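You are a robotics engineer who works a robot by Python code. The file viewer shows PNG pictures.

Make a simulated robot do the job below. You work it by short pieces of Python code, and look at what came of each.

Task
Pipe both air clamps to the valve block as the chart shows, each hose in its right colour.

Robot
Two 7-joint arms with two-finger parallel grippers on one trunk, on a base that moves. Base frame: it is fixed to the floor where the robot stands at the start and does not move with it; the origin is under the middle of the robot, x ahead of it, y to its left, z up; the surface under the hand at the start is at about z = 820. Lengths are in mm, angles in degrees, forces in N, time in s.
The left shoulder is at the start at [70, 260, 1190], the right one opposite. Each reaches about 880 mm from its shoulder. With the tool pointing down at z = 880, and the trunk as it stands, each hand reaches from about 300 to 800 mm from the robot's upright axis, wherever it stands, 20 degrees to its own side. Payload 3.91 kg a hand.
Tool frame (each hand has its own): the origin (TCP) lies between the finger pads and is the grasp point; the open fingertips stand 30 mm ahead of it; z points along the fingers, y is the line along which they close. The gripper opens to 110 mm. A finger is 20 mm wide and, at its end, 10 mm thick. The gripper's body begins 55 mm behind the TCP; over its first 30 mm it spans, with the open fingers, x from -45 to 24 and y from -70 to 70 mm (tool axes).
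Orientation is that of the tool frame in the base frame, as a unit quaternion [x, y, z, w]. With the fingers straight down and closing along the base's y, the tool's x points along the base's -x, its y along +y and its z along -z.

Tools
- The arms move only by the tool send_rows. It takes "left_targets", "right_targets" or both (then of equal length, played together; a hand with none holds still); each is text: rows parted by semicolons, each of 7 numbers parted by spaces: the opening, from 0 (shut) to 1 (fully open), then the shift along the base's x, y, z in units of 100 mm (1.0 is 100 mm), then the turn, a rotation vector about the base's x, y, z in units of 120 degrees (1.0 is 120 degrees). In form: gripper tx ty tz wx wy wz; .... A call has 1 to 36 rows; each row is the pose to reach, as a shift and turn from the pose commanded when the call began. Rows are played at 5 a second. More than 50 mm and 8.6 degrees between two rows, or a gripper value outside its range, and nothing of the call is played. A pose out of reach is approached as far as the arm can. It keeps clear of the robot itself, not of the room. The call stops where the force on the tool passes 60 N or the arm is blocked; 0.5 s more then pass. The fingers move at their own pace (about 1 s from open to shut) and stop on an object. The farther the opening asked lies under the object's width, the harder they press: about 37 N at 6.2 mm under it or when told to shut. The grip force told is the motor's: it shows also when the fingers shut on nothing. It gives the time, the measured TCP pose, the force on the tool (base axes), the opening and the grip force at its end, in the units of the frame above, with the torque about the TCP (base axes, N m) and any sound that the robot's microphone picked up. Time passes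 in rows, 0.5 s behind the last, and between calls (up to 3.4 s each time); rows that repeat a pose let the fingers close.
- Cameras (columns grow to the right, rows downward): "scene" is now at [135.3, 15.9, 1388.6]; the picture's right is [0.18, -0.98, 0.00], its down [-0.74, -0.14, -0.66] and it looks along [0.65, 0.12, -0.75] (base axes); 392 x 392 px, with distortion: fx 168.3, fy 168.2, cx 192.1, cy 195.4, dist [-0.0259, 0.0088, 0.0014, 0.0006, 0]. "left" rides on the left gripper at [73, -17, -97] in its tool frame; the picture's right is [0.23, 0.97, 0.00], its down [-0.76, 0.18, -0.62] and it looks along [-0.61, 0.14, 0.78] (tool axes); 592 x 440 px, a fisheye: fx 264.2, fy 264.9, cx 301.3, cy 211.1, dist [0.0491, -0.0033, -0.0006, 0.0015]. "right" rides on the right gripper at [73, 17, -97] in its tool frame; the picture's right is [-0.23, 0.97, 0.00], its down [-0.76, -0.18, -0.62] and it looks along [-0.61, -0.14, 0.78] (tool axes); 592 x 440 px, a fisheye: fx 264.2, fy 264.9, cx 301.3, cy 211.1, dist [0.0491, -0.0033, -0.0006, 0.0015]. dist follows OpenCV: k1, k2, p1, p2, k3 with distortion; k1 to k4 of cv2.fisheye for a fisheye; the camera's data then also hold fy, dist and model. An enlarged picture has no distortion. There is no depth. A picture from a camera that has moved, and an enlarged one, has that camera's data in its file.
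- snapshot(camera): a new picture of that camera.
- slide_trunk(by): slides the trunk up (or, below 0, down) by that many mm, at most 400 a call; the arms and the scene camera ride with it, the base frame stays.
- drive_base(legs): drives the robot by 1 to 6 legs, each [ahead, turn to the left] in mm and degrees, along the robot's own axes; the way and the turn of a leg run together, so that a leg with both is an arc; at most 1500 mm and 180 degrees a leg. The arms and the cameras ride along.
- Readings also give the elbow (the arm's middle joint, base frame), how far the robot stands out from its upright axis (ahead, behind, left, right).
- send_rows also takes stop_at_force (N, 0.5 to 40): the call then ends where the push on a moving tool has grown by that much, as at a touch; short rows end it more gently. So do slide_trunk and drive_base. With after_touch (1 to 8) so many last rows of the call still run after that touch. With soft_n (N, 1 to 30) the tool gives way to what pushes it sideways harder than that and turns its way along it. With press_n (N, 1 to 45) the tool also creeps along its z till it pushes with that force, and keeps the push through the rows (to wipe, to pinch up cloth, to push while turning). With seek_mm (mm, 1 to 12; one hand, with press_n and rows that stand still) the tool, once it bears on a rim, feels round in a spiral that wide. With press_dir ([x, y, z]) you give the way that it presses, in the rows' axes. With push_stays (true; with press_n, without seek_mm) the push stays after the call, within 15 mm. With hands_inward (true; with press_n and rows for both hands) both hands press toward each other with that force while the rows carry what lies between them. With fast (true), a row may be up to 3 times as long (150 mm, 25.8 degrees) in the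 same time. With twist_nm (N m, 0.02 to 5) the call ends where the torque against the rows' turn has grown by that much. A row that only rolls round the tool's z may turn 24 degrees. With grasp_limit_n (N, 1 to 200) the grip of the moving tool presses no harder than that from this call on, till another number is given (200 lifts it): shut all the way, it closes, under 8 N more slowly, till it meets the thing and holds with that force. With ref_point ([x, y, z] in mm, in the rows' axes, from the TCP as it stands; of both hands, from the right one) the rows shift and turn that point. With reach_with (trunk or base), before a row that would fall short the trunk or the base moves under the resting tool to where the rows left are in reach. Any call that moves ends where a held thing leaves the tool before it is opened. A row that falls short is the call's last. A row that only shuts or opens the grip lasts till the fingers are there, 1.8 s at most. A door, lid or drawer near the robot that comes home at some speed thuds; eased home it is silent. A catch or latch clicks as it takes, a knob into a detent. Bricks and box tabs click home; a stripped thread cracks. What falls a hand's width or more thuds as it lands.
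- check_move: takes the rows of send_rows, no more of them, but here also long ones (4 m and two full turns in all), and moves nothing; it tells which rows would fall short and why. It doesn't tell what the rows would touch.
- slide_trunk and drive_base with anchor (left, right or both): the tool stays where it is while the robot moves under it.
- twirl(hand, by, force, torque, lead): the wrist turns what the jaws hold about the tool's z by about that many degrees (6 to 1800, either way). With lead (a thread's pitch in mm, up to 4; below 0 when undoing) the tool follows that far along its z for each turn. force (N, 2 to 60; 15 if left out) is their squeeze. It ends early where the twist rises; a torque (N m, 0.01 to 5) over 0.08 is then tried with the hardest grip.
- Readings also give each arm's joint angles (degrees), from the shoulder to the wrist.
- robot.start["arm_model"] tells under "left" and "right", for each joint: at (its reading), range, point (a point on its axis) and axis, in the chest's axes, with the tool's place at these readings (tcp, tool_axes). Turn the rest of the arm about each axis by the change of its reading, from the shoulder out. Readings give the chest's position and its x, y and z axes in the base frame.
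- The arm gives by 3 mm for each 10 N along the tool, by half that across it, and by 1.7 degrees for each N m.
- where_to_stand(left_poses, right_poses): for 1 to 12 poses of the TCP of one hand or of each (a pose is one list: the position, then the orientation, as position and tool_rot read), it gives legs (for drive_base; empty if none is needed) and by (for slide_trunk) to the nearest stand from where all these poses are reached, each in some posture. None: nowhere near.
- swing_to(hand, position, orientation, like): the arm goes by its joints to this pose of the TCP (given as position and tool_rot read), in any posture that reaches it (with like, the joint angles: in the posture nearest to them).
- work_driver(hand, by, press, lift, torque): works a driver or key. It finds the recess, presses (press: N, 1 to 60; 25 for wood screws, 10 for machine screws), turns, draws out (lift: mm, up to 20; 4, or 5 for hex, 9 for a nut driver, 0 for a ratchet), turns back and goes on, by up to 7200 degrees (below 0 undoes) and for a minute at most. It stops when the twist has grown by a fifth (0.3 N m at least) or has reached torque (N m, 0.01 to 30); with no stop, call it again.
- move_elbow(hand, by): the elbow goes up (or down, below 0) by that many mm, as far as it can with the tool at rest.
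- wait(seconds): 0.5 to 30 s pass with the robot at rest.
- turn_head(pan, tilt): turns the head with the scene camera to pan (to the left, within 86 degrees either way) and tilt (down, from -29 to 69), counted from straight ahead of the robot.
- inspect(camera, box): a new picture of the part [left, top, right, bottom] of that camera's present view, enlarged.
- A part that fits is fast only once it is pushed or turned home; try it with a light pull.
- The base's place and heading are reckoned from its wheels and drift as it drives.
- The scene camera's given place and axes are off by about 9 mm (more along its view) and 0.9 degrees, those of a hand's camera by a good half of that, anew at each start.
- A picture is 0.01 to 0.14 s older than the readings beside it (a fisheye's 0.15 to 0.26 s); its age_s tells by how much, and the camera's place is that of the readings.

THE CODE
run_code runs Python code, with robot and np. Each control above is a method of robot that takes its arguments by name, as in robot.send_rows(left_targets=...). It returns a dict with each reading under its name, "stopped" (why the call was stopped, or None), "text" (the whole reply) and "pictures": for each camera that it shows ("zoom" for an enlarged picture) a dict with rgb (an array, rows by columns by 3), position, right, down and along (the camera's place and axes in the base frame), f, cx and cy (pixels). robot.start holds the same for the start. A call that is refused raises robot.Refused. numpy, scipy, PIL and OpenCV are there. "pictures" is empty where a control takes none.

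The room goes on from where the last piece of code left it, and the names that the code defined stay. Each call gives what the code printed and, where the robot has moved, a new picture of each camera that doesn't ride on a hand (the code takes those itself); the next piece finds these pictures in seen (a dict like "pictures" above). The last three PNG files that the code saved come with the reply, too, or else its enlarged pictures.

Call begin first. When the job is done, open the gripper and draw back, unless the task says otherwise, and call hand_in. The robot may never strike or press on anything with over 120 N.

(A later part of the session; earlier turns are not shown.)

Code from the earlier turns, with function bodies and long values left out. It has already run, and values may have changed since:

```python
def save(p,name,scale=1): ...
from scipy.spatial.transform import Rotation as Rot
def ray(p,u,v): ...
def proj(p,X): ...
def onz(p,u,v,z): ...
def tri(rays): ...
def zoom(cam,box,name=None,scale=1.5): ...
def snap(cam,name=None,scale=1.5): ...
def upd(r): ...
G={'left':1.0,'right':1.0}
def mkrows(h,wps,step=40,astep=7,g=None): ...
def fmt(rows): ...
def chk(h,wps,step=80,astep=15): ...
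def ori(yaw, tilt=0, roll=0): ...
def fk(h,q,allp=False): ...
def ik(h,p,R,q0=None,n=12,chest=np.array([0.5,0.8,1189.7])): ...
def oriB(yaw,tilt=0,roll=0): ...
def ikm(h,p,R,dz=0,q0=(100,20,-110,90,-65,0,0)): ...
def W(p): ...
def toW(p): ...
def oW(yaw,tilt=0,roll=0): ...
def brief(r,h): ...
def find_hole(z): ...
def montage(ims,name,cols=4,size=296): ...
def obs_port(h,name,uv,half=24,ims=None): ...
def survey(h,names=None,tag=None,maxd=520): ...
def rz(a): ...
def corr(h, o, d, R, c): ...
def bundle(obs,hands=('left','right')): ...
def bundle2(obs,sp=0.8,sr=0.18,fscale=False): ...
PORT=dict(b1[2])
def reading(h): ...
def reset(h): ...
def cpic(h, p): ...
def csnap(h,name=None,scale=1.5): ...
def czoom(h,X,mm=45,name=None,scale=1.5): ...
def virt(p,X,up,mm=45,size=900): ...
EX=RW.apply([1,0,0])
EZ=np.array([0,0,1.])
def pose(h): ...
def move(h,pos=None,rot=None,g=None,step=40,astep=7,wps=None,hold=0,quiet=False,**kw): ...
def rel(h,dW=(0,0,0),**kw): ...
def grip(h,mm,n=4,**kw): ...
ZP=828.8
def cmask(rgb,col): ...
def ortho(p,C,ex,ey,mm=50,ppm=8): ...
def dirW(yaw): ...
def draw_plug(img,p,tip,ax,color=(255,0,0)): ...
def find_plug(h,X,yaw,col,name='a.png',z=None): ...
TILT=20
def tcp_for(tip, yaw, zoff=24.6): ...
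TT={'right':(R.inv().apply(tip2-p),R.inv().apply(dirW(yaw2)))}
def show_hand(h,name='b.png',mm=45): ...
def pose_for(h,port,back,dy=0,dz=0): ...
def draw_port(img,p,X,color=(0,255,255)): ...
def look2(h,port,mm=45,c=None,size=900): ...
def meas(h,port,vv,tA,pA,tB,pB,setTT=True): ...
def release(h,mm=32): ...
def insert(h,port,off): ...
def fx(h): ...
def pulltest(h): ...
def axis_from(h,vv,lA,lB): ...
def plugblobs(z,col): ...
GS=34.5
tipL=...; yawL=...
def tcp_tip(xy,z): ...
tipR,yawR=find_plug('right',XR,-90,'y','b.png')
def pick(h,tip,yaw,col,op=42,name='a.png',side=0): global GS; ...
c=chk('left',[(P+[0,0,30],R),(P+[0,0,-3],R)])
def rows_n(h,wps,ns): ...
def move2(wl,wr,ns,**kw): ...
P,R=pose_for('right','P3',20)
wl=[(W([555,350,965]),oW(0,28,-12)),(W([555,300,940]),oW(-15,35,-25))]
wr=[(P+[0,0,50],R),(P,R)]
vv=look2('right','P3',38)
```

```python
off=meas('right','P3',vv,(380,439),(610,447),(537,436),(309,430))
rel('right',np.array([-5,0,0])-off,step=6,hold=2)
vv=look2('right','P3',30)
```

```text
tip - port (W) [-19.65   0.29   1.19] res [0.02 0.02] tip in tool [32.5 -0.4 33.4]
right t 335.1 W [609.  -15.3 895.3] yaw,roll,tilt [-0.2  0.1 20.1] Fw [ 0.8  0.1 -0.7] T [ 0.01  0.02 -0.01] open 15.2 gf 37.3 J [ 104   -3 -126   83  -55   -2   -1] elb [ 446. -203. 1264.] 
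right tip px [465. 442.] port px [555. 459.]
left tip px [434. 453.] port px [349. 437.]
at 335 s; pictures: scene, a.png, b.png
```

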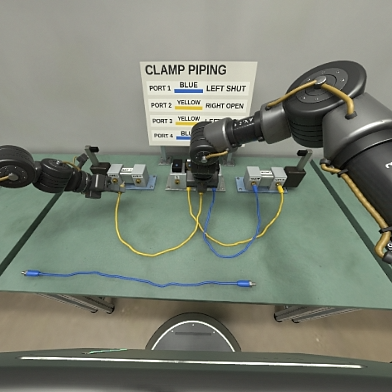

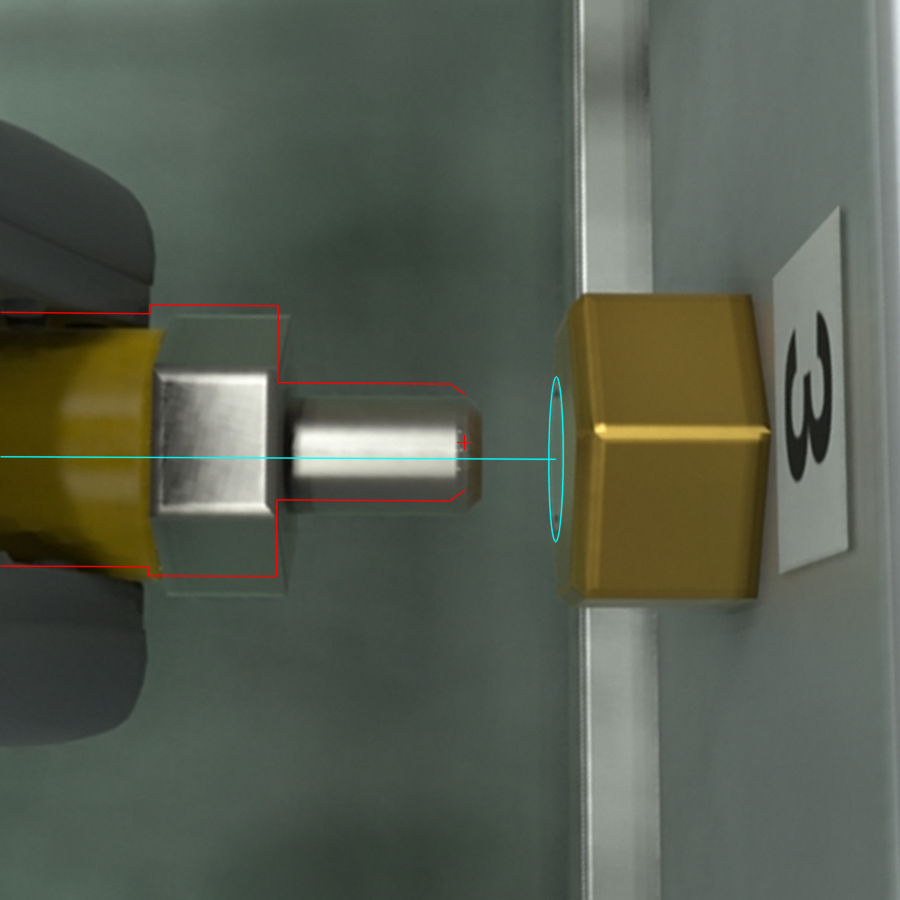

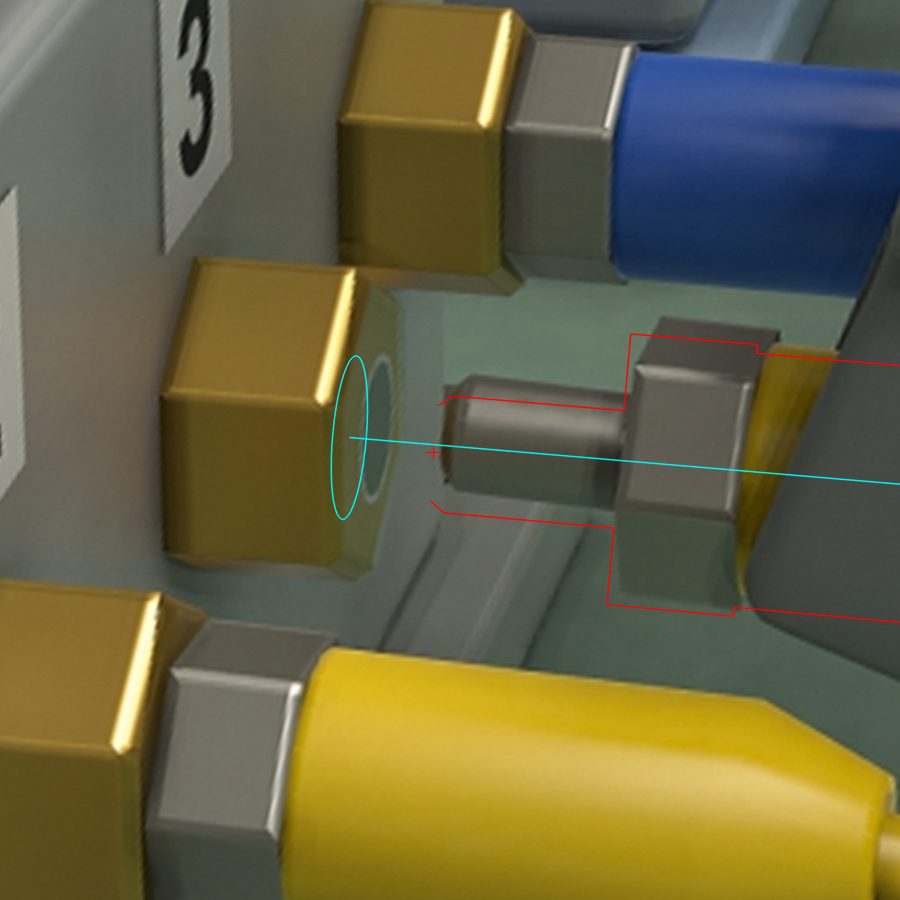

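```python
off=meas('right','P3',vv,(482,457),(557,456),(450,432),(377,429))
if insert('right','P3',off):
    vv=look2('right','P3',30,c=PORT['P3']-EX*8)
    if pulltest('right'):
        release('right',28)
        z=czoom('left',PORT['P3']-EX*20,55); save(virt(z,PORT['P3']-EX*20,EZ,50,700),'b.png')
```

```text
tip - port (W) [-5.   -0.11  0.18] res [0.02 0.02] tip in tool [33.5  0.8 33.4]
right t 340.1 W [622.3 -14.4 897.2] yaw,roll,tilt [-0.2 -0.2 19.7] Fw [-2.4 -0.8  0.3] T [-0.01  0.08 -0.01] open 15.2 gf 37.2 J [ 102   -3 -123   78  -57   -1   -5] elb [ 449. -205. 1255.] STOP: stopped in row 20 (right hand): the force on the tool changed by as much as was asked; the commanded pose now lies on the row's line, as far along as the tool got
   > stopped in row 20 (right hand): the force on the tool changed by as much as was asked; the commanded pose now lies on the row's line, as far along as the tool got
depth 8.3
right t 343.8 W [629.4 -14.2 896.9] yaw,roll,tilt [-0.2  0.1 19.1] Fw [-16.2  -2.2   1.9] T [-0.03  0.4  -0.09] open 15.2 gf 36.6 J [ 101   -3 -124   76  -56    0   -7] elb [ 448. -201. 1250.] 
   > heard: snap
depth 15.4
right tip px [801. 427.] port px [570. 448.]
left tip px [111. 412.] port px [333. 440.]
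pull 6.6 N, hand moved -0.9 mm
right t 352.0 W [627.7 -15.5 896.2] yaw,roll,tilt [-0.2  0.3 19.8] Fw [-0.1  0.3 -0.2] T [ 0.01  0.02 -0.04] open 28.5 gf 0.0 J [ 101   -3 -123   77  -56   -1   -6] elb [ 448. -205. 1254.] 
right t 353.2 W [605.8 -14.9 951.7] yaw,roll,tilt [-0.2  0.3 19.8] Fw [-0.1  0.8 -0.1] T [ 0.01 -0.04  0.02] open 28.5 gf 0.1 J [ 108   -1 -119   85  -61    0   -2] elb [ 440. -220. 1294.]
at 353 s; pictures: scene, a.png, b.png
```

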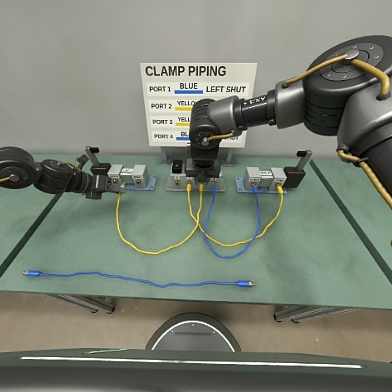

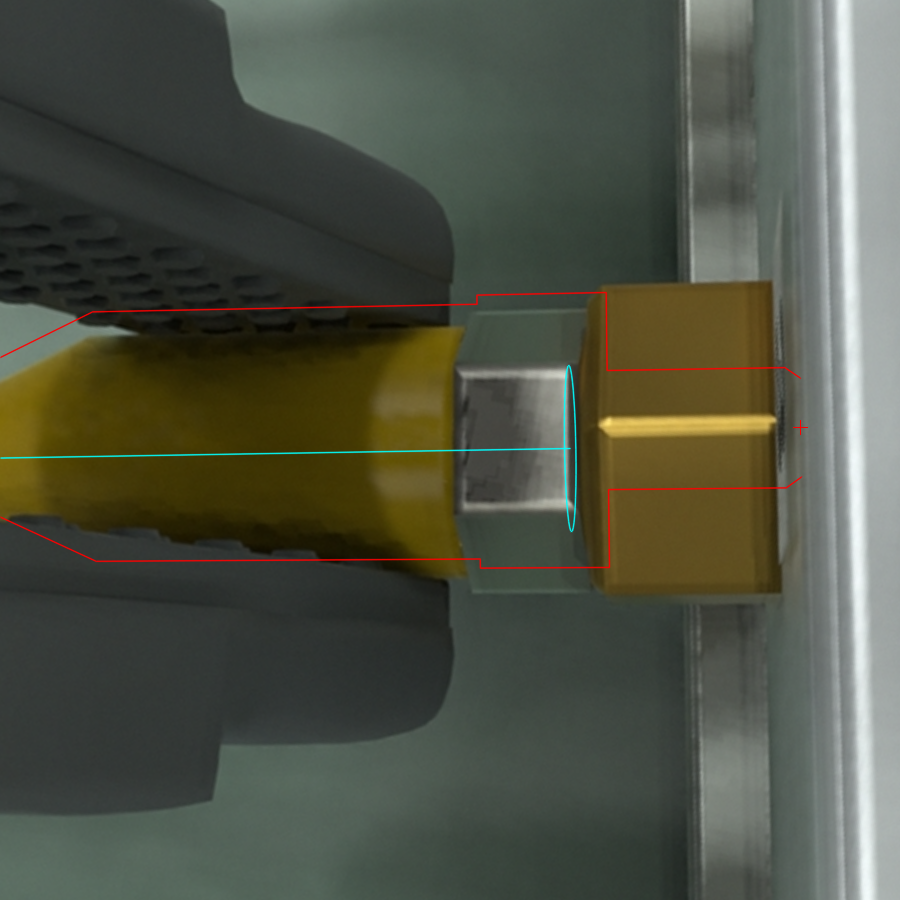

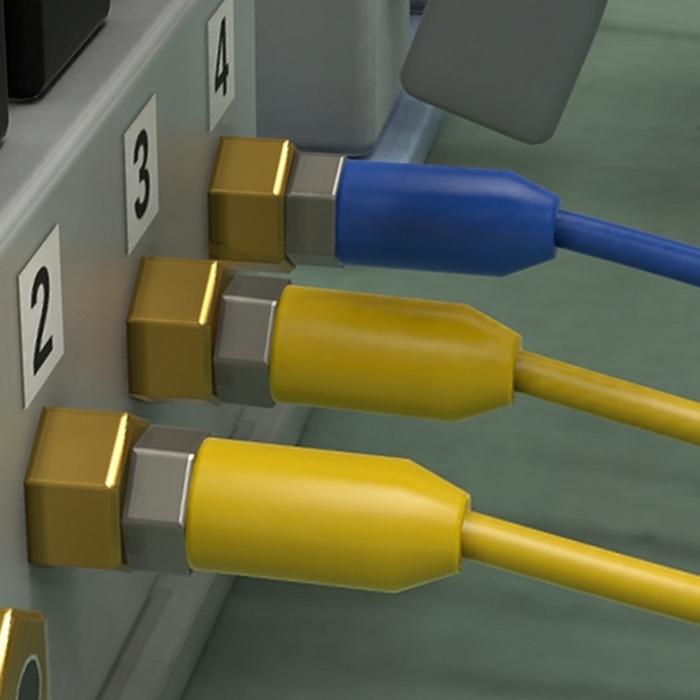

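```python
P,R=pose_for('left','LO',22); print(toW(P))
move('left',wps=[(W([570,350,925]),oW(0,22)),(P,R)],step=12,astep=4)
wp=[(W([560,-50,1000]),oW(15,30)),(W([550,70,950]),oW(65,65))]
c=chk('right',wp)
move('right',wps=wp,step=30,hold=1)
vv=look2('left','LO',38)
```

```text
[589.1  361.94 898.72]
left t 355.8 W [589.5 361.2 897.9] yaw,roll,tilt [ 0.1  0.2 20.1] Fw [0.5 0.2 0.5] T [0.03 0.02 0.01] open 15.3 gf 37.0 J [ 104   44 -123   99  -53  -10  -38] elb [ 345.  509. 1247.] 
every row is in reach
right t 358.8 W [550.5  69.2 951.7] yaw,roll,tilt [65.3 -0.1 65. ] Fw [-0.1  0.   0. ] T [ 0.   -0.02  0.02] open 28.5 gf 0.0 J [  90   21 -119  106    4  -21  -90] elb [ 440. -363. 1175.] 
left tip px [367. 456.] port px [623. 443.]
right tip px [371. 464.] port px [618. 425.]
at 359 s; pictures: scene, a.png, b.png
```

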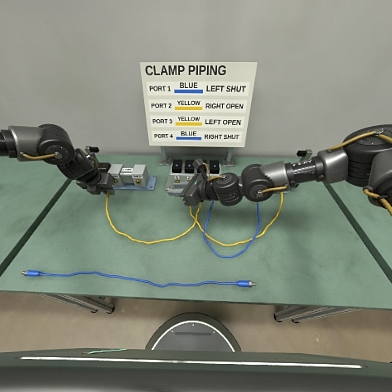

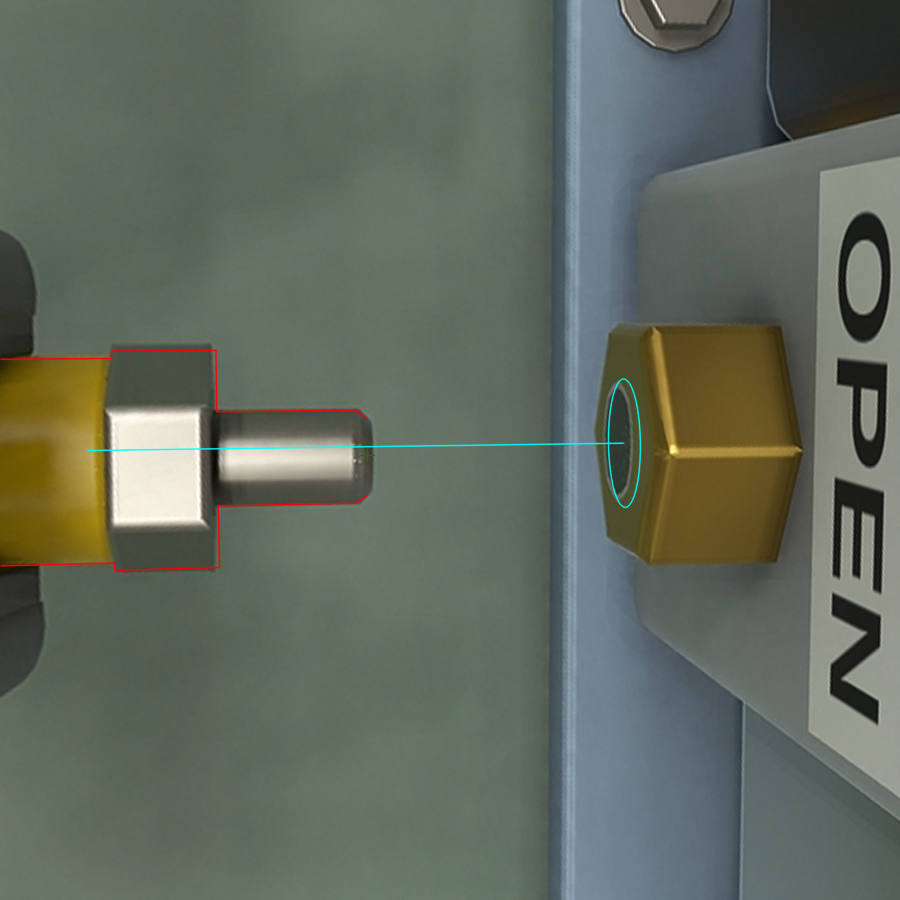

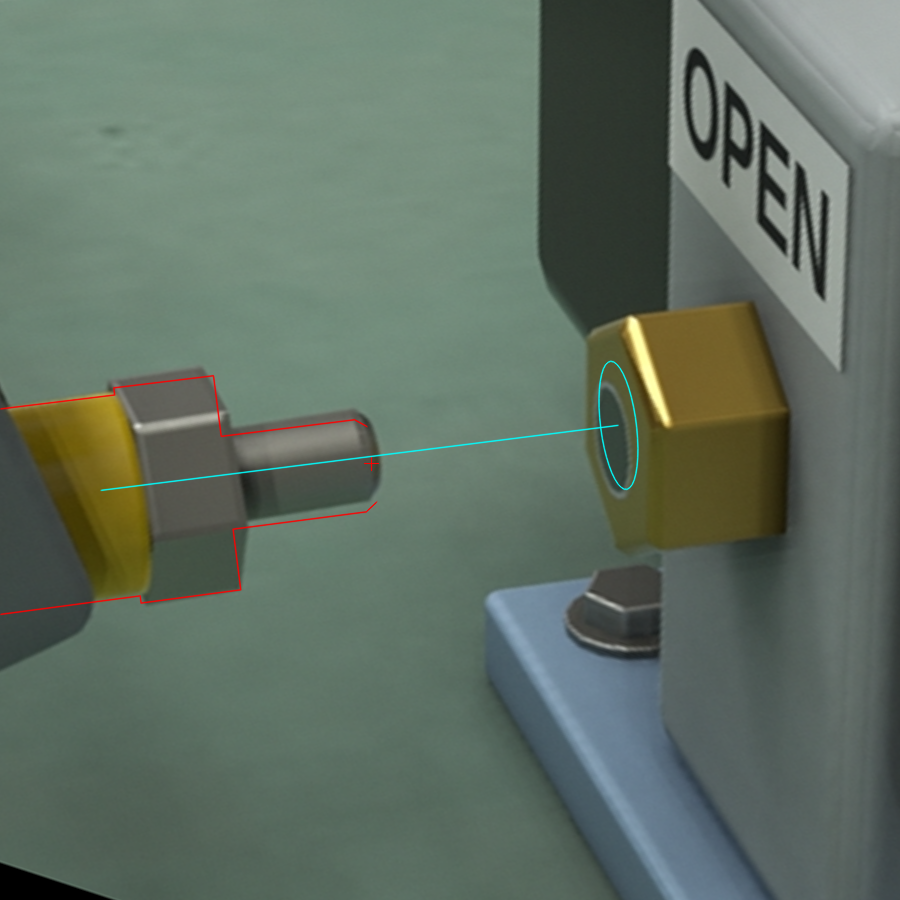

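```python
off=meas('left','LO',vv,(372,456),(618,441),(373,454),(613,439))
a=axis_from('left',vv,((108,459),(372,456)),((128,491),(373,454)))
p,R=pose('left'); a_t=R.inv().apply(a); TT['left']=(TT['left'][0],np.array([a_t[0],0,a_t[2]])/np.hypot(a_t[0],a_t[2]))
P,R=pose_for('left','LO',5.5); move('left',P,R,step=6,astep=2,hold=2)
vv=look2('left','LO',30)
```

```text
tip - port (W) [-21.36  -0.79   1.85] res [0.01 0.01] tip in tool [36.2 -0.1 35.7]
axis W [ 1.   -0.    0.03] yaw -0.0 pitch 1.6
left t 359.9 W [605.7 359.8 897.7] yaw,roll,tilt [ 0.2 -0.2 18.6] Fw [-0.  -0.5  0.7] T [-0.01  0.    0.  ] open 15.3 gf 36.7 J [ 104   41 -124   94  -53   -6  -40] elb [ 354.  499. 1246.] 
left tip px [470. 464.] port px [549. 434.]
right tip px [473. 453.] port px [541. 431.]
at 360 s; pictures: scene, a.png, b.png
```

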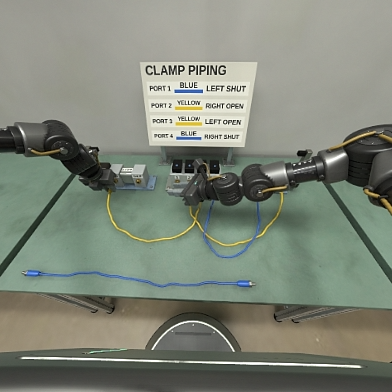

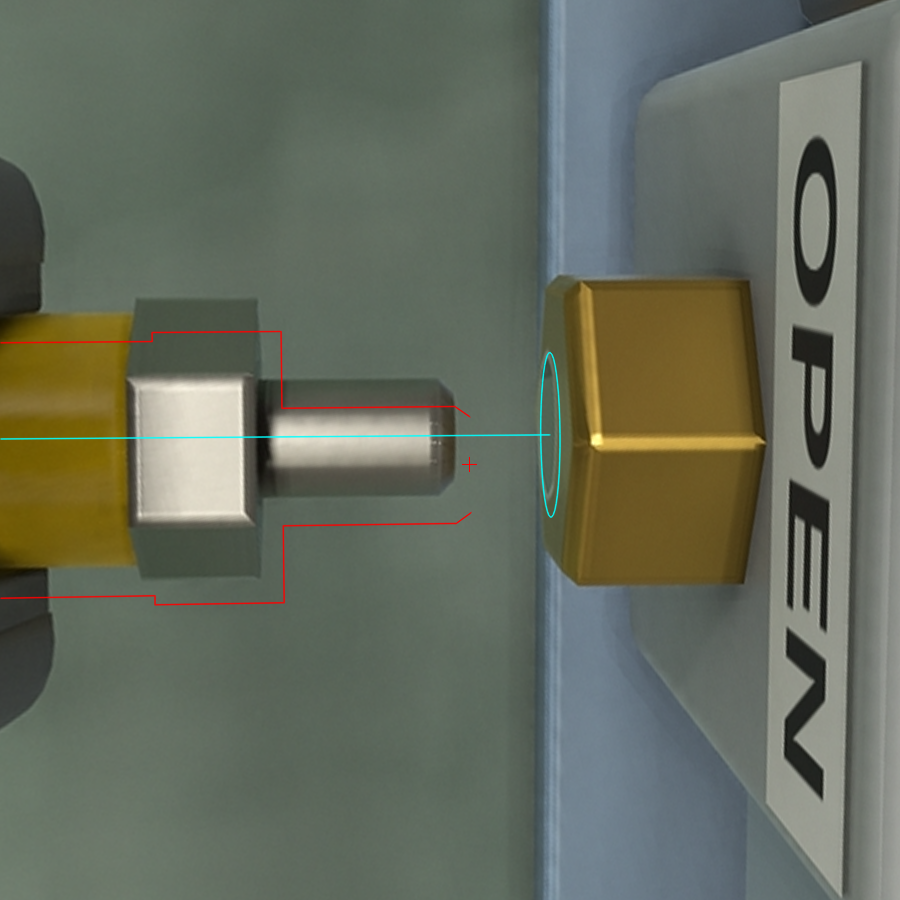

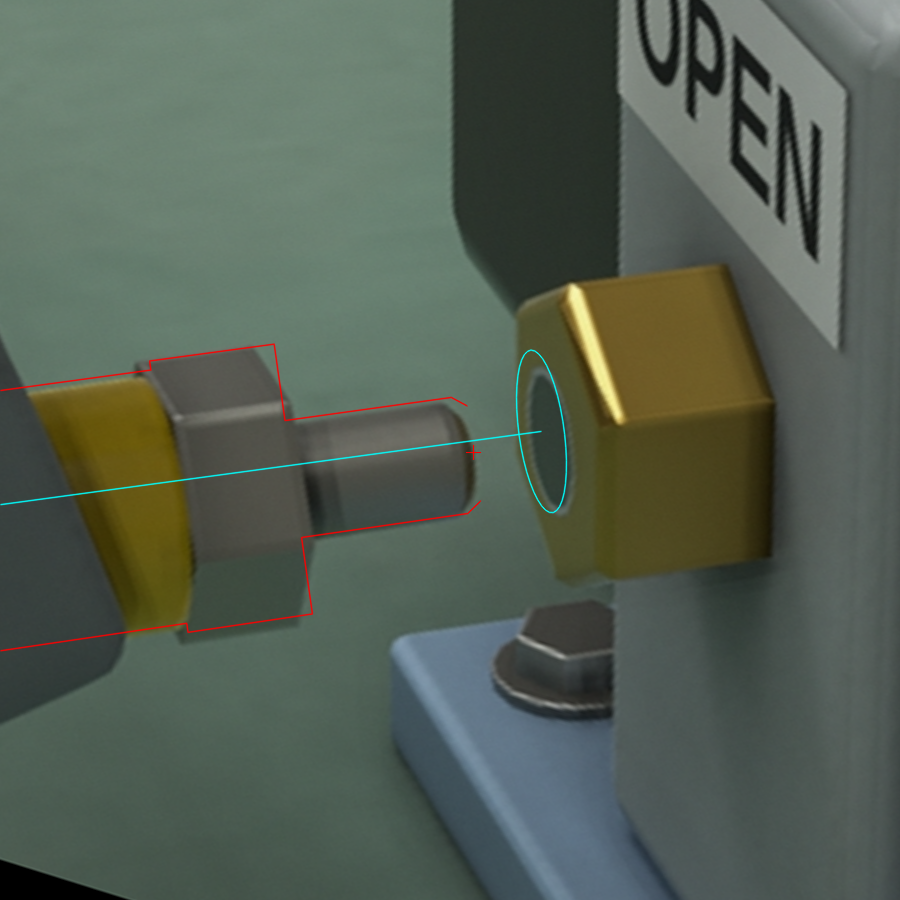

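```python
off=meas('left','LO',vv,(455,436),(548,430),(465,457),(551,442))
if insert('left','LO',off):
    vv=look2('left','LO',30,c=PORT['LO']-EX*8)
    if pulltest('left'):
        release('left',32)
        z=czoom('right',PORT['LO']-EX*20,55); save(virt(z,PORT['LO']-EX*20,EZ,50,700),'b.png')
```

```text
tip - port (W) [-6.19 -0.37 -0.05] res [0.04 0.04] tip in tool [35.4 -1.7 35.5]
left t 364.9 W [619.2 363.7 897.1] yaw,roll,tilt [-0.  -0.4 17.9] Fw [-3.4 -0.6  0.1] T [-0.04  0.1  -0.05] open 15.3 gf 37.0 J [ 103   40 -123   90  -53   -3  -42] elb [ 365.  492. 1244.] STOP: stopped in row 19 (left hand): the force on the tool changed by as much as was asked; the commanded pose now lies on the row's line, as far along as the tool got
   > stopped in row 19 (left hand): the force on the tool changed by as much as was asked; the commanded pose now lies on the row's line, as far along as the tool got
depth 7.3
left t 368.6 W [624.6 362.9 898.8] yaw,roll,tilt [-0.2 -0.4 17.3] Fw [-15.7  -1.8   0. ] T [-0.03  0.26 -0.04] open 15.3 gf 37.1 J [ 102   39 -123   87  -53   -1  -43] elb [ 368.  485. 1245.] 
   > heard: snap
depth 12.7
left tip px [757. 418.] port px [570. 451.]
right tip px [724. 395.] port px [564. 434.]
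pull 6.2 N, hand moved -0.8 mm
left t 375.4 W [624.3 362.9 897.9] yaw,roll,tilt [-0.3 -0.5 18.4] Fw [-0.2 -0.4  0. ] T [ 0.   -0.03  0.  ] open 32.6 gf 0.0 J [ 102   39 -123   88  -52   -3  -42] elb [ 364.  488. 1240.] 
left t 376.7 W [604.7 364.1 955.8] yaw,roll,tilt [-0.2 -0.4 18.4] Fw [ 0.5 -0.1  0.7] T [ 0.01 -0.   -0.02] open 32.6 gf 0.0 J [ 109   42 -121   95  -59   -2  -39] elb [ 346.  506. 1272.]
at 377 s; pictures: scene, a.png, b.png
```

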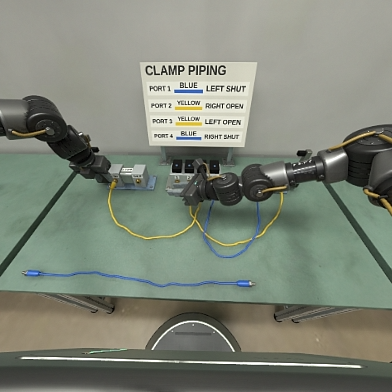

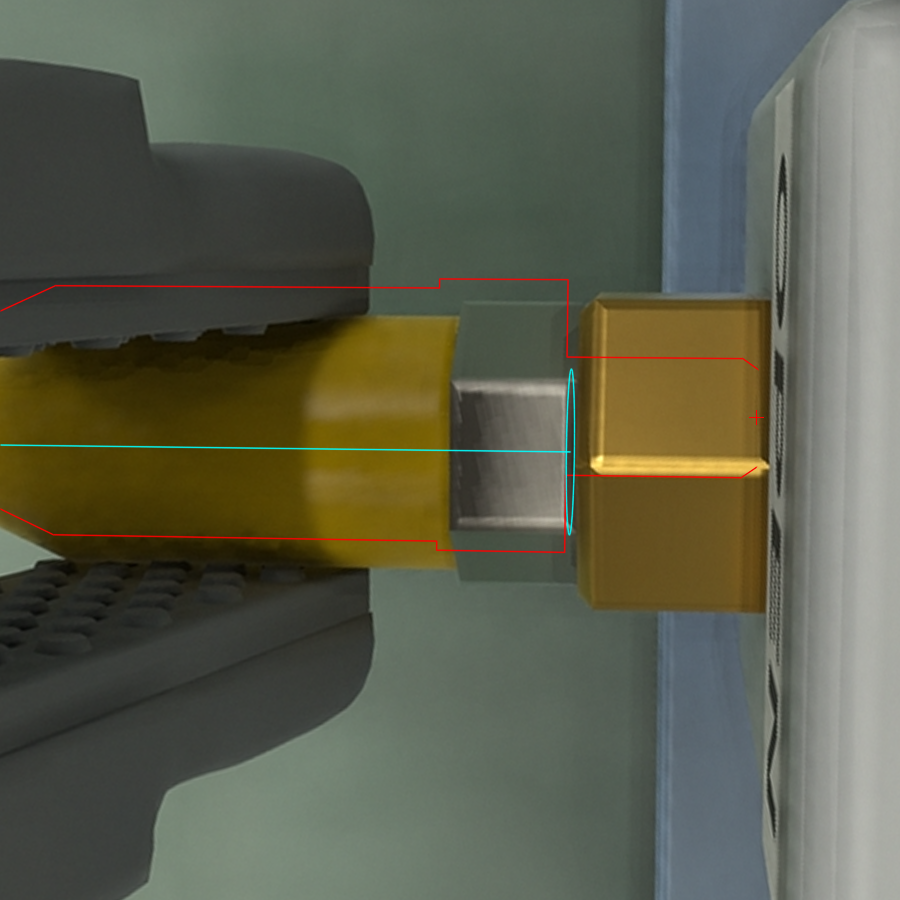

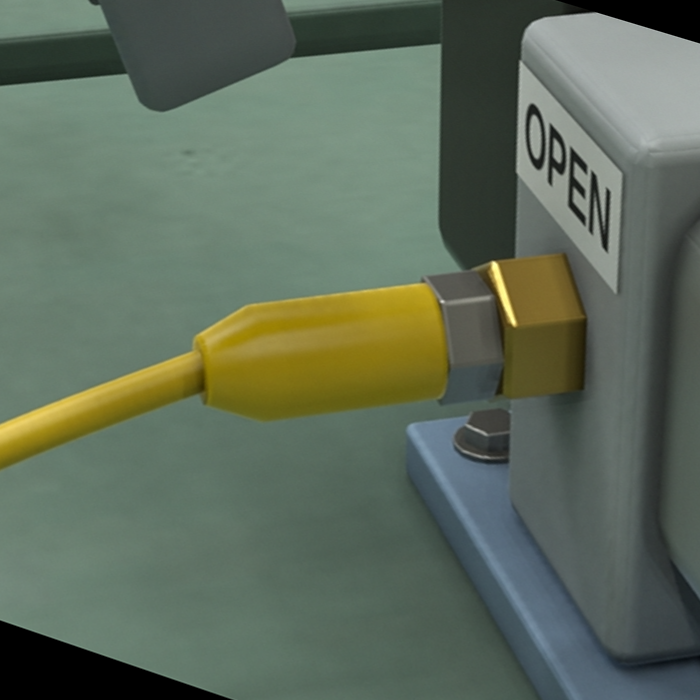

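```python
sc=snap('scene'); XL=onz(sc,33,273,ZP); XR=onz(sc,244,284,ZP); print(toW(XL),toW(XR))
move('right',wps=[(W([520,-100,1010]),oW(20,35))],g=0.4,step=30)
wp=[(W([420,-150,980]),oW(-45,20)),(W([283,-140,905]),oW(-90,20))]
c=chk('right',wp+[(W([283,-140,848]),oW(-90,20))])
if 'every row' in c['text']:
    move('right',wps=wp,step=30,hold=1); tipR,yawR=find_plug('right',XR,-90,'b','b.png')
wp=[(W([450,430,990]),oW(35,20)),(W([288,500,895]),oW(90,20))]
c=chk('left',wp+[(W([288,500,848]),oW(90,20))])
if 'every row' in c['text']:
    move('left',wps=wp,g=0.4,step=30,hold=1); tipL,yawL=find_plug('left',XL,90,'b','a.png')
```

```text
[296.19 520.35 828.8 ] [ 282.18 -152.78  828.8 ]
right t 378.9 W [ 521.   -98.7 1011.2] yaw,roll,tilt [20.   0.1 34.8] Fw [-0.3 -0.4  0.4] T [-0.03  0.04  0.02] open 44.4 gf 0.1 J [ 121   17 -124  127  -52  -24   -5] elb [ 402. -339. 1373.] 
every row is in reach
right t 382.9 W [ 279.7 -140.2  903.6] yaw,roll,tilt [-90.2   0.   20. ] Fw [ 0.  -0.2  0.2] T [ 0.02 -0.   -0.03] open 44.4 gf 0.1 J [ 112  -11 -124  142  -61    3  144] elb [ 419. -151. 1312.] 
plug tip W [ 282.8 -181.1  828.8] yaw -90.2 width 16.8 front [17.2 17.1]
every row is in reach
left t 386.4 W [289.  500.  892.7] yaw,roll,tilt [90.2  0.1 19.9] Fw [ 0.1 -0.1 -0.3] T [ 0.01 -0.01  0.01] open 44.4 gf 0.0 J [ 116   67 -141  140  -84  -20   70] elb [ 218.  607. 1246.] 
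plug tip W [287.3 546.2 828.8] yaw 89.5 width 16.6 front [17.  17.1]
at 386 s; pictures: scene, b.png, a.png
```

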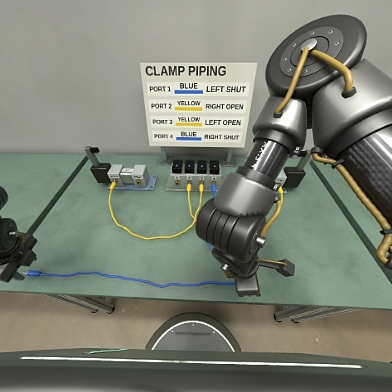

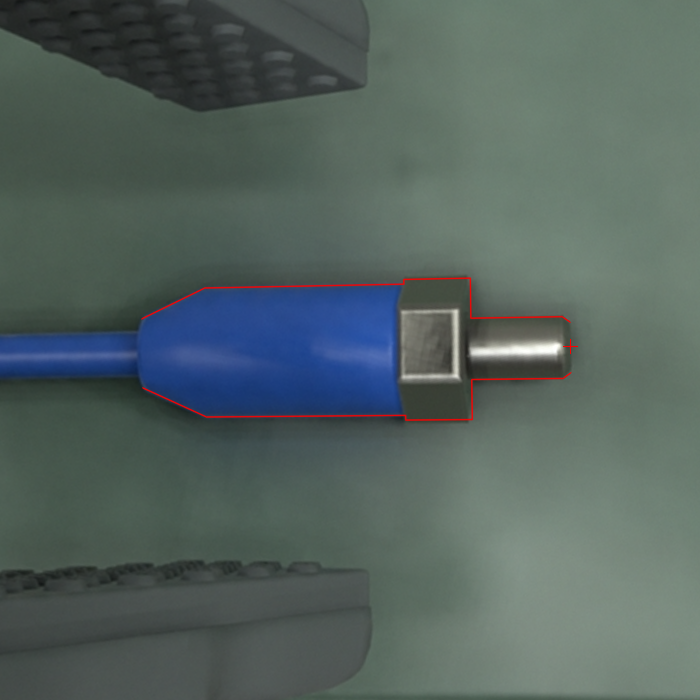

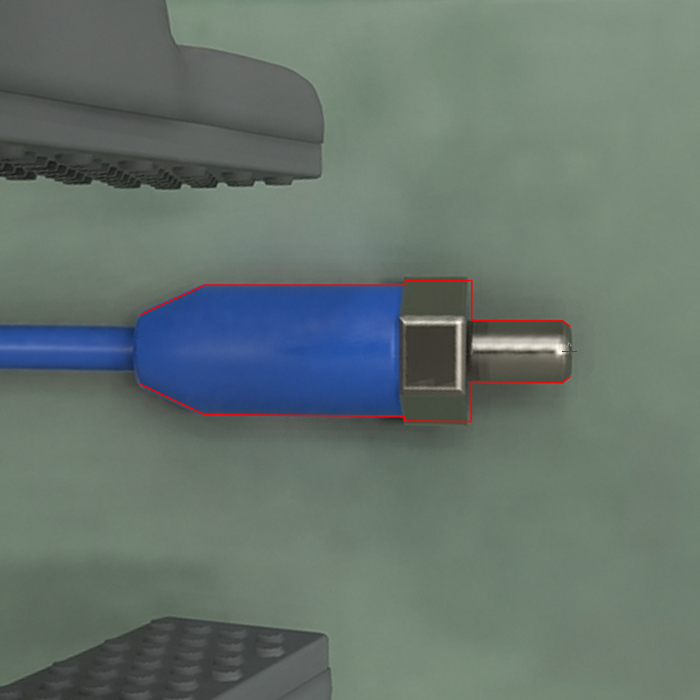

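```python
if pick('right',tipR,yawR,'b',op=36,name='a.png'):
    pick('left',tipL,yawL,'b',op=36,name='b.png')
```

```text
plug tip W [ 283.9 -181.2  828.8] yaw -90.0 width 16.8 front [17.2 17.1]
right t 392.8 W [ 282.5 -136.9  851.9] yaw,roll,tilt [-90.  -0.  20.] Fw [0.2 0.5 0.2] T [-0.01  0.01 -0.01] open 36.2 gf 0.1 J [  99  -11 -126  137  -68   -4  142] elb [ 440. -158. 1234.] STOP: stopped in row 12 (right hand): the force on the tool changed by as much as was asked; the commanded pose now lies on the row's line, as far along as the tool got
   > stopped in row 12 (right hand): the force on the tool changed by as much as was asked; the commanded pose now lies on the row's line, as far along as the tool got
right t 394.6 W [ 283.4 -137.8  852.3] yaw,roll,tilt [-90.  -0.  20.] Fw [-0.7 -0.2  1. ] T [0.   0.   0.02] open 15.6 gf 37.0 J [  99  -10 -126  137  -68   -4  142] elb [ 440. -156. 1234.] 
TT [32.72 -0.54 36.94]
plug tip W [286.9 544.6 828.8] yaw 89.4 width 16.5 front [16.9 17. ]
left t 400.4 W [286.2 499.7 851.7] yaw,roll,tilt [89.6  0.1 20. ] Fw [0.4 0.1 1.4] T [-0.04 -0.02  0.01] open 36.2 gf 0.0 J [ 107   65 -141  136  -78  -28   68] elb [ 232.  602. 1222.] STOP: stopped in row 11 (left hand): the force on the tool changed by as much as was asked; the commanded pose now lies on the row's line, as far along as the tool got
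   > stopped in row 11 (left hand): the force on the tool changed by as much as was asked; the commanded pose now lies on the row's line, as far along as the tool got
left t 402.3 W [286.7 500.  852.4] yaw,roll,tilt [89.6  0.1 20. ] Fw [ 0.5 -0.1  0.7] T [-0.02  0.04 -0.03] open 15.5 gf 37.4 J [ 107   65 -141  136  -79  -28   68] elb [ 233.  599. 1223.] 
TT [33.82 -0.1  37.44]
at 402 s; pictures: scene, a.png, b.png
```

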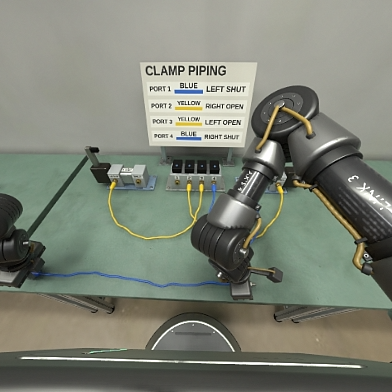

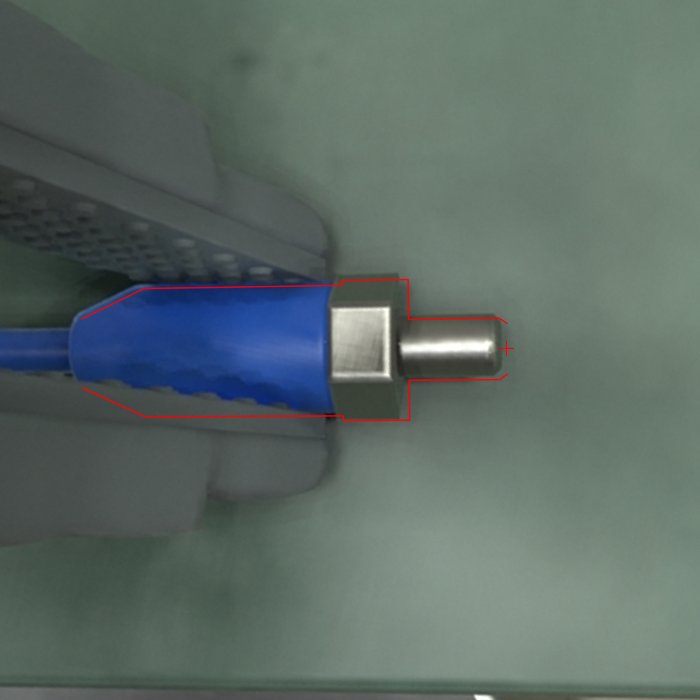

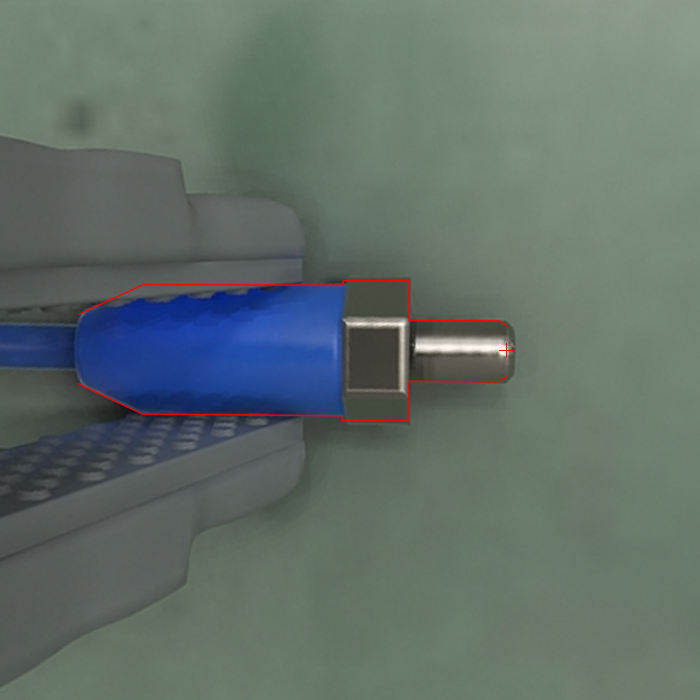

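```python
wl=[(W([298,484,900]),oW(85,20)),(W([420,450,1010]),oW(50,20)),(W([550,420,1010]),oW(10,20))]
wr=[(W([295,-122,900]),oW(-85,20)),(W([420,-40,1010]),oW(-50,20)),(W([570,70,1010]),oW(-10,20))]
r=move2(wl,wr,[5,13,13])
_=zoom('scene',[20,130,300,320],'c.png',2)
```

```text
every row is in reach
left t 409.2 W [ 549.   420.7 1009.9] yaw,roll,tilt [10.  -0.1 19.8] Fw [-0.3 -0.8 -1.2] T [-0.   -0.02  0.02] open 15.6 gf 36.7 J [ 122   52 -126  107  -65   -2  -29] elb [ 281.  549. 1309.] 
right t 409.2 W [ 570.    69.6 1008.4] yaw,roll,tilt [-9.9 -0.  20.3] Fw [-0.2  0.3 -0.2] T [-0.   -0.05  0.01] open 15.6 gf 37.0 J [ 118  -16 -120   79  -63   14   16] elb [ 397. -121. 1344.]
at 409 s; pictures: scene, c.png
```

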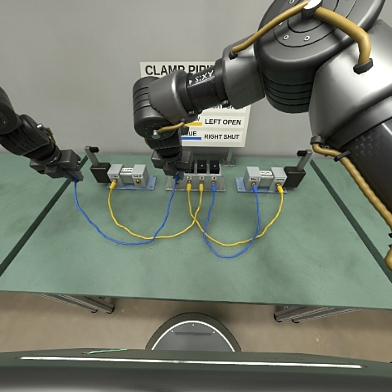

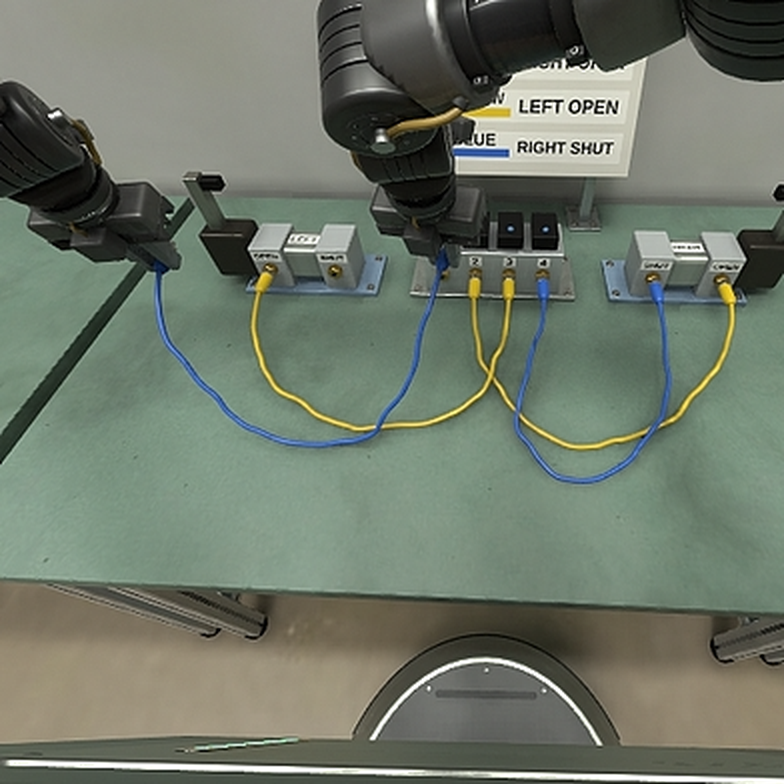

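```python
P,R=pose_for('right','P1',20); print(toW(P))
wl=[(W([555,400,985]),oW(0,28,-12)),(W([555,370,955]),oW(-15,35,-25))]
wr=[(P+[0,0,50],R),(P,R)]
r=move2(wl,wr,[7,8])
upd(robot.wait(seconds=0.5))
vv=look2('right','P1',38)
```

```text
[593.63  89.41 898.7 ]
every row is in reach
left t 412.6 W [556.8 370.2 955.2] yaw,roll,tilt [-15.  -25.1  35.2] Fw [ 0.3  0.3 -0.8] T [ 0.03  0.03 -0.01] open 15.6 gf 36.9 J [ 102   67 -117  106  -31    6  -58] elb [ 229.  602. 1218.] 
right t 412.6 W [593.2  89.6 899.9] yaw,roll,tilt [ 0.1 -0.  20.1] Fw [0.5 1.1 0.4] T [-0.01  0.02 -0.01] open 15.6 gf 37.1 J [ 100  -17 -121   67  -61    1   -2] elb [ 424. -112. 1242.] 
right tip px [378. 449.] port px [614. 452.]
left tip px [521. 451.] port px [287. 441.]
at 413 s; pictures: scene, a.png, b.png
```

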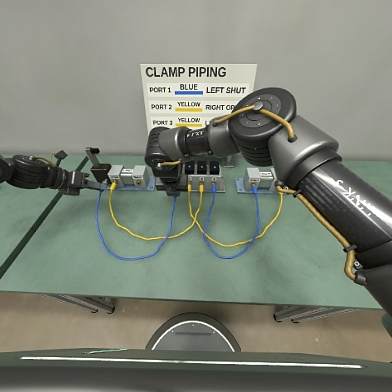

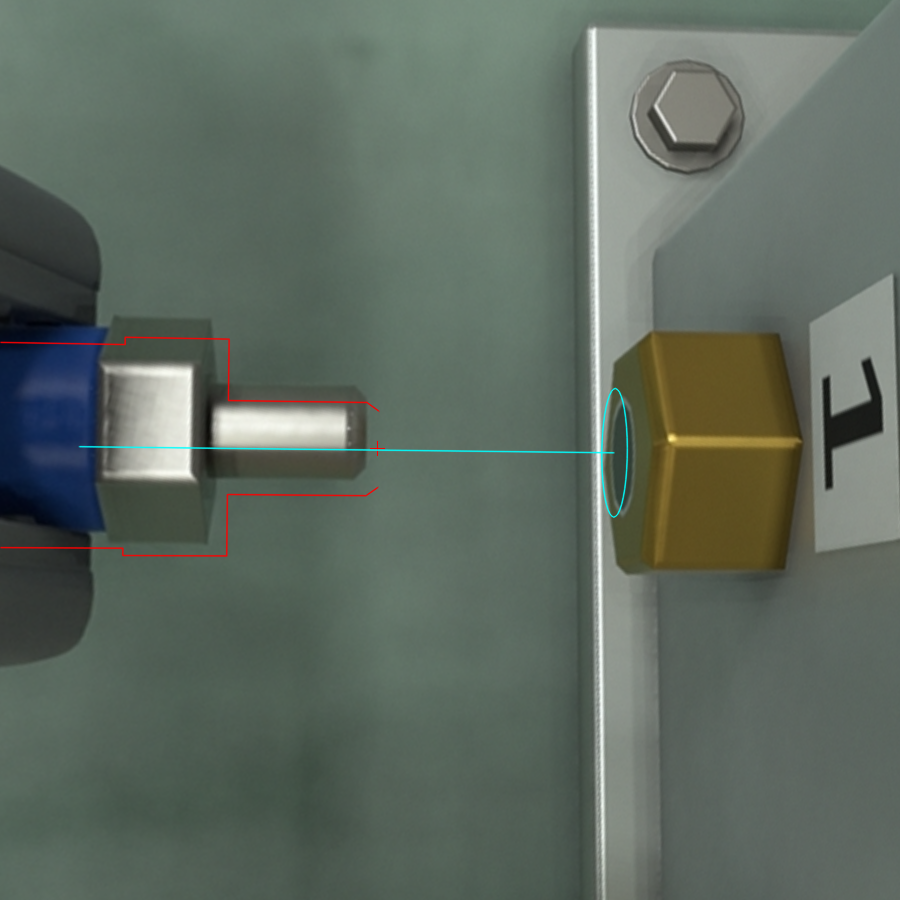

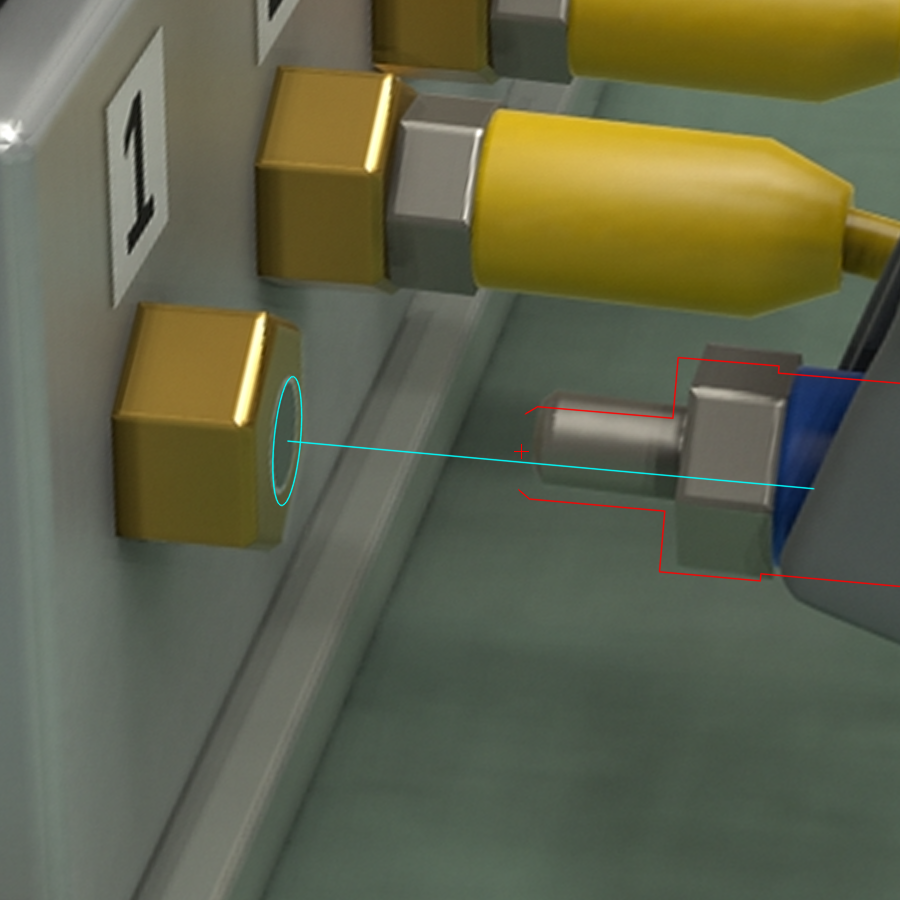

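```python
off=meas('right','P1',vv,(366,433),(622,457),(538,437),(286,435))
rel('right',np.array([-5,0,0])-off,step=6,hold=2)
vv=look2('right','P1',30)
```

```text
tip - port (W) [-22.02   1.46   2.74] res [0.03 0.03] tip in tool [31.7 -0.2 34.7]
right t 414.2 W [609.9  89.4 895.7] yaw,roll,tilt [ 0.  -0.1 19.8] Fw [-0.6  0.6 -1.4] T [ 0.03 -0.02  0.01] open 15.6 gf 37.0 J [  99  -18 -122   62  -60    3   -5] elb [ 424. -108. 1237.] 
right tip px [467. 440.] port px [553. 460.]
left tip px [430. 463.] port px [353. 426.]
at 414 s; pictures: scene, a.png, b.png
```

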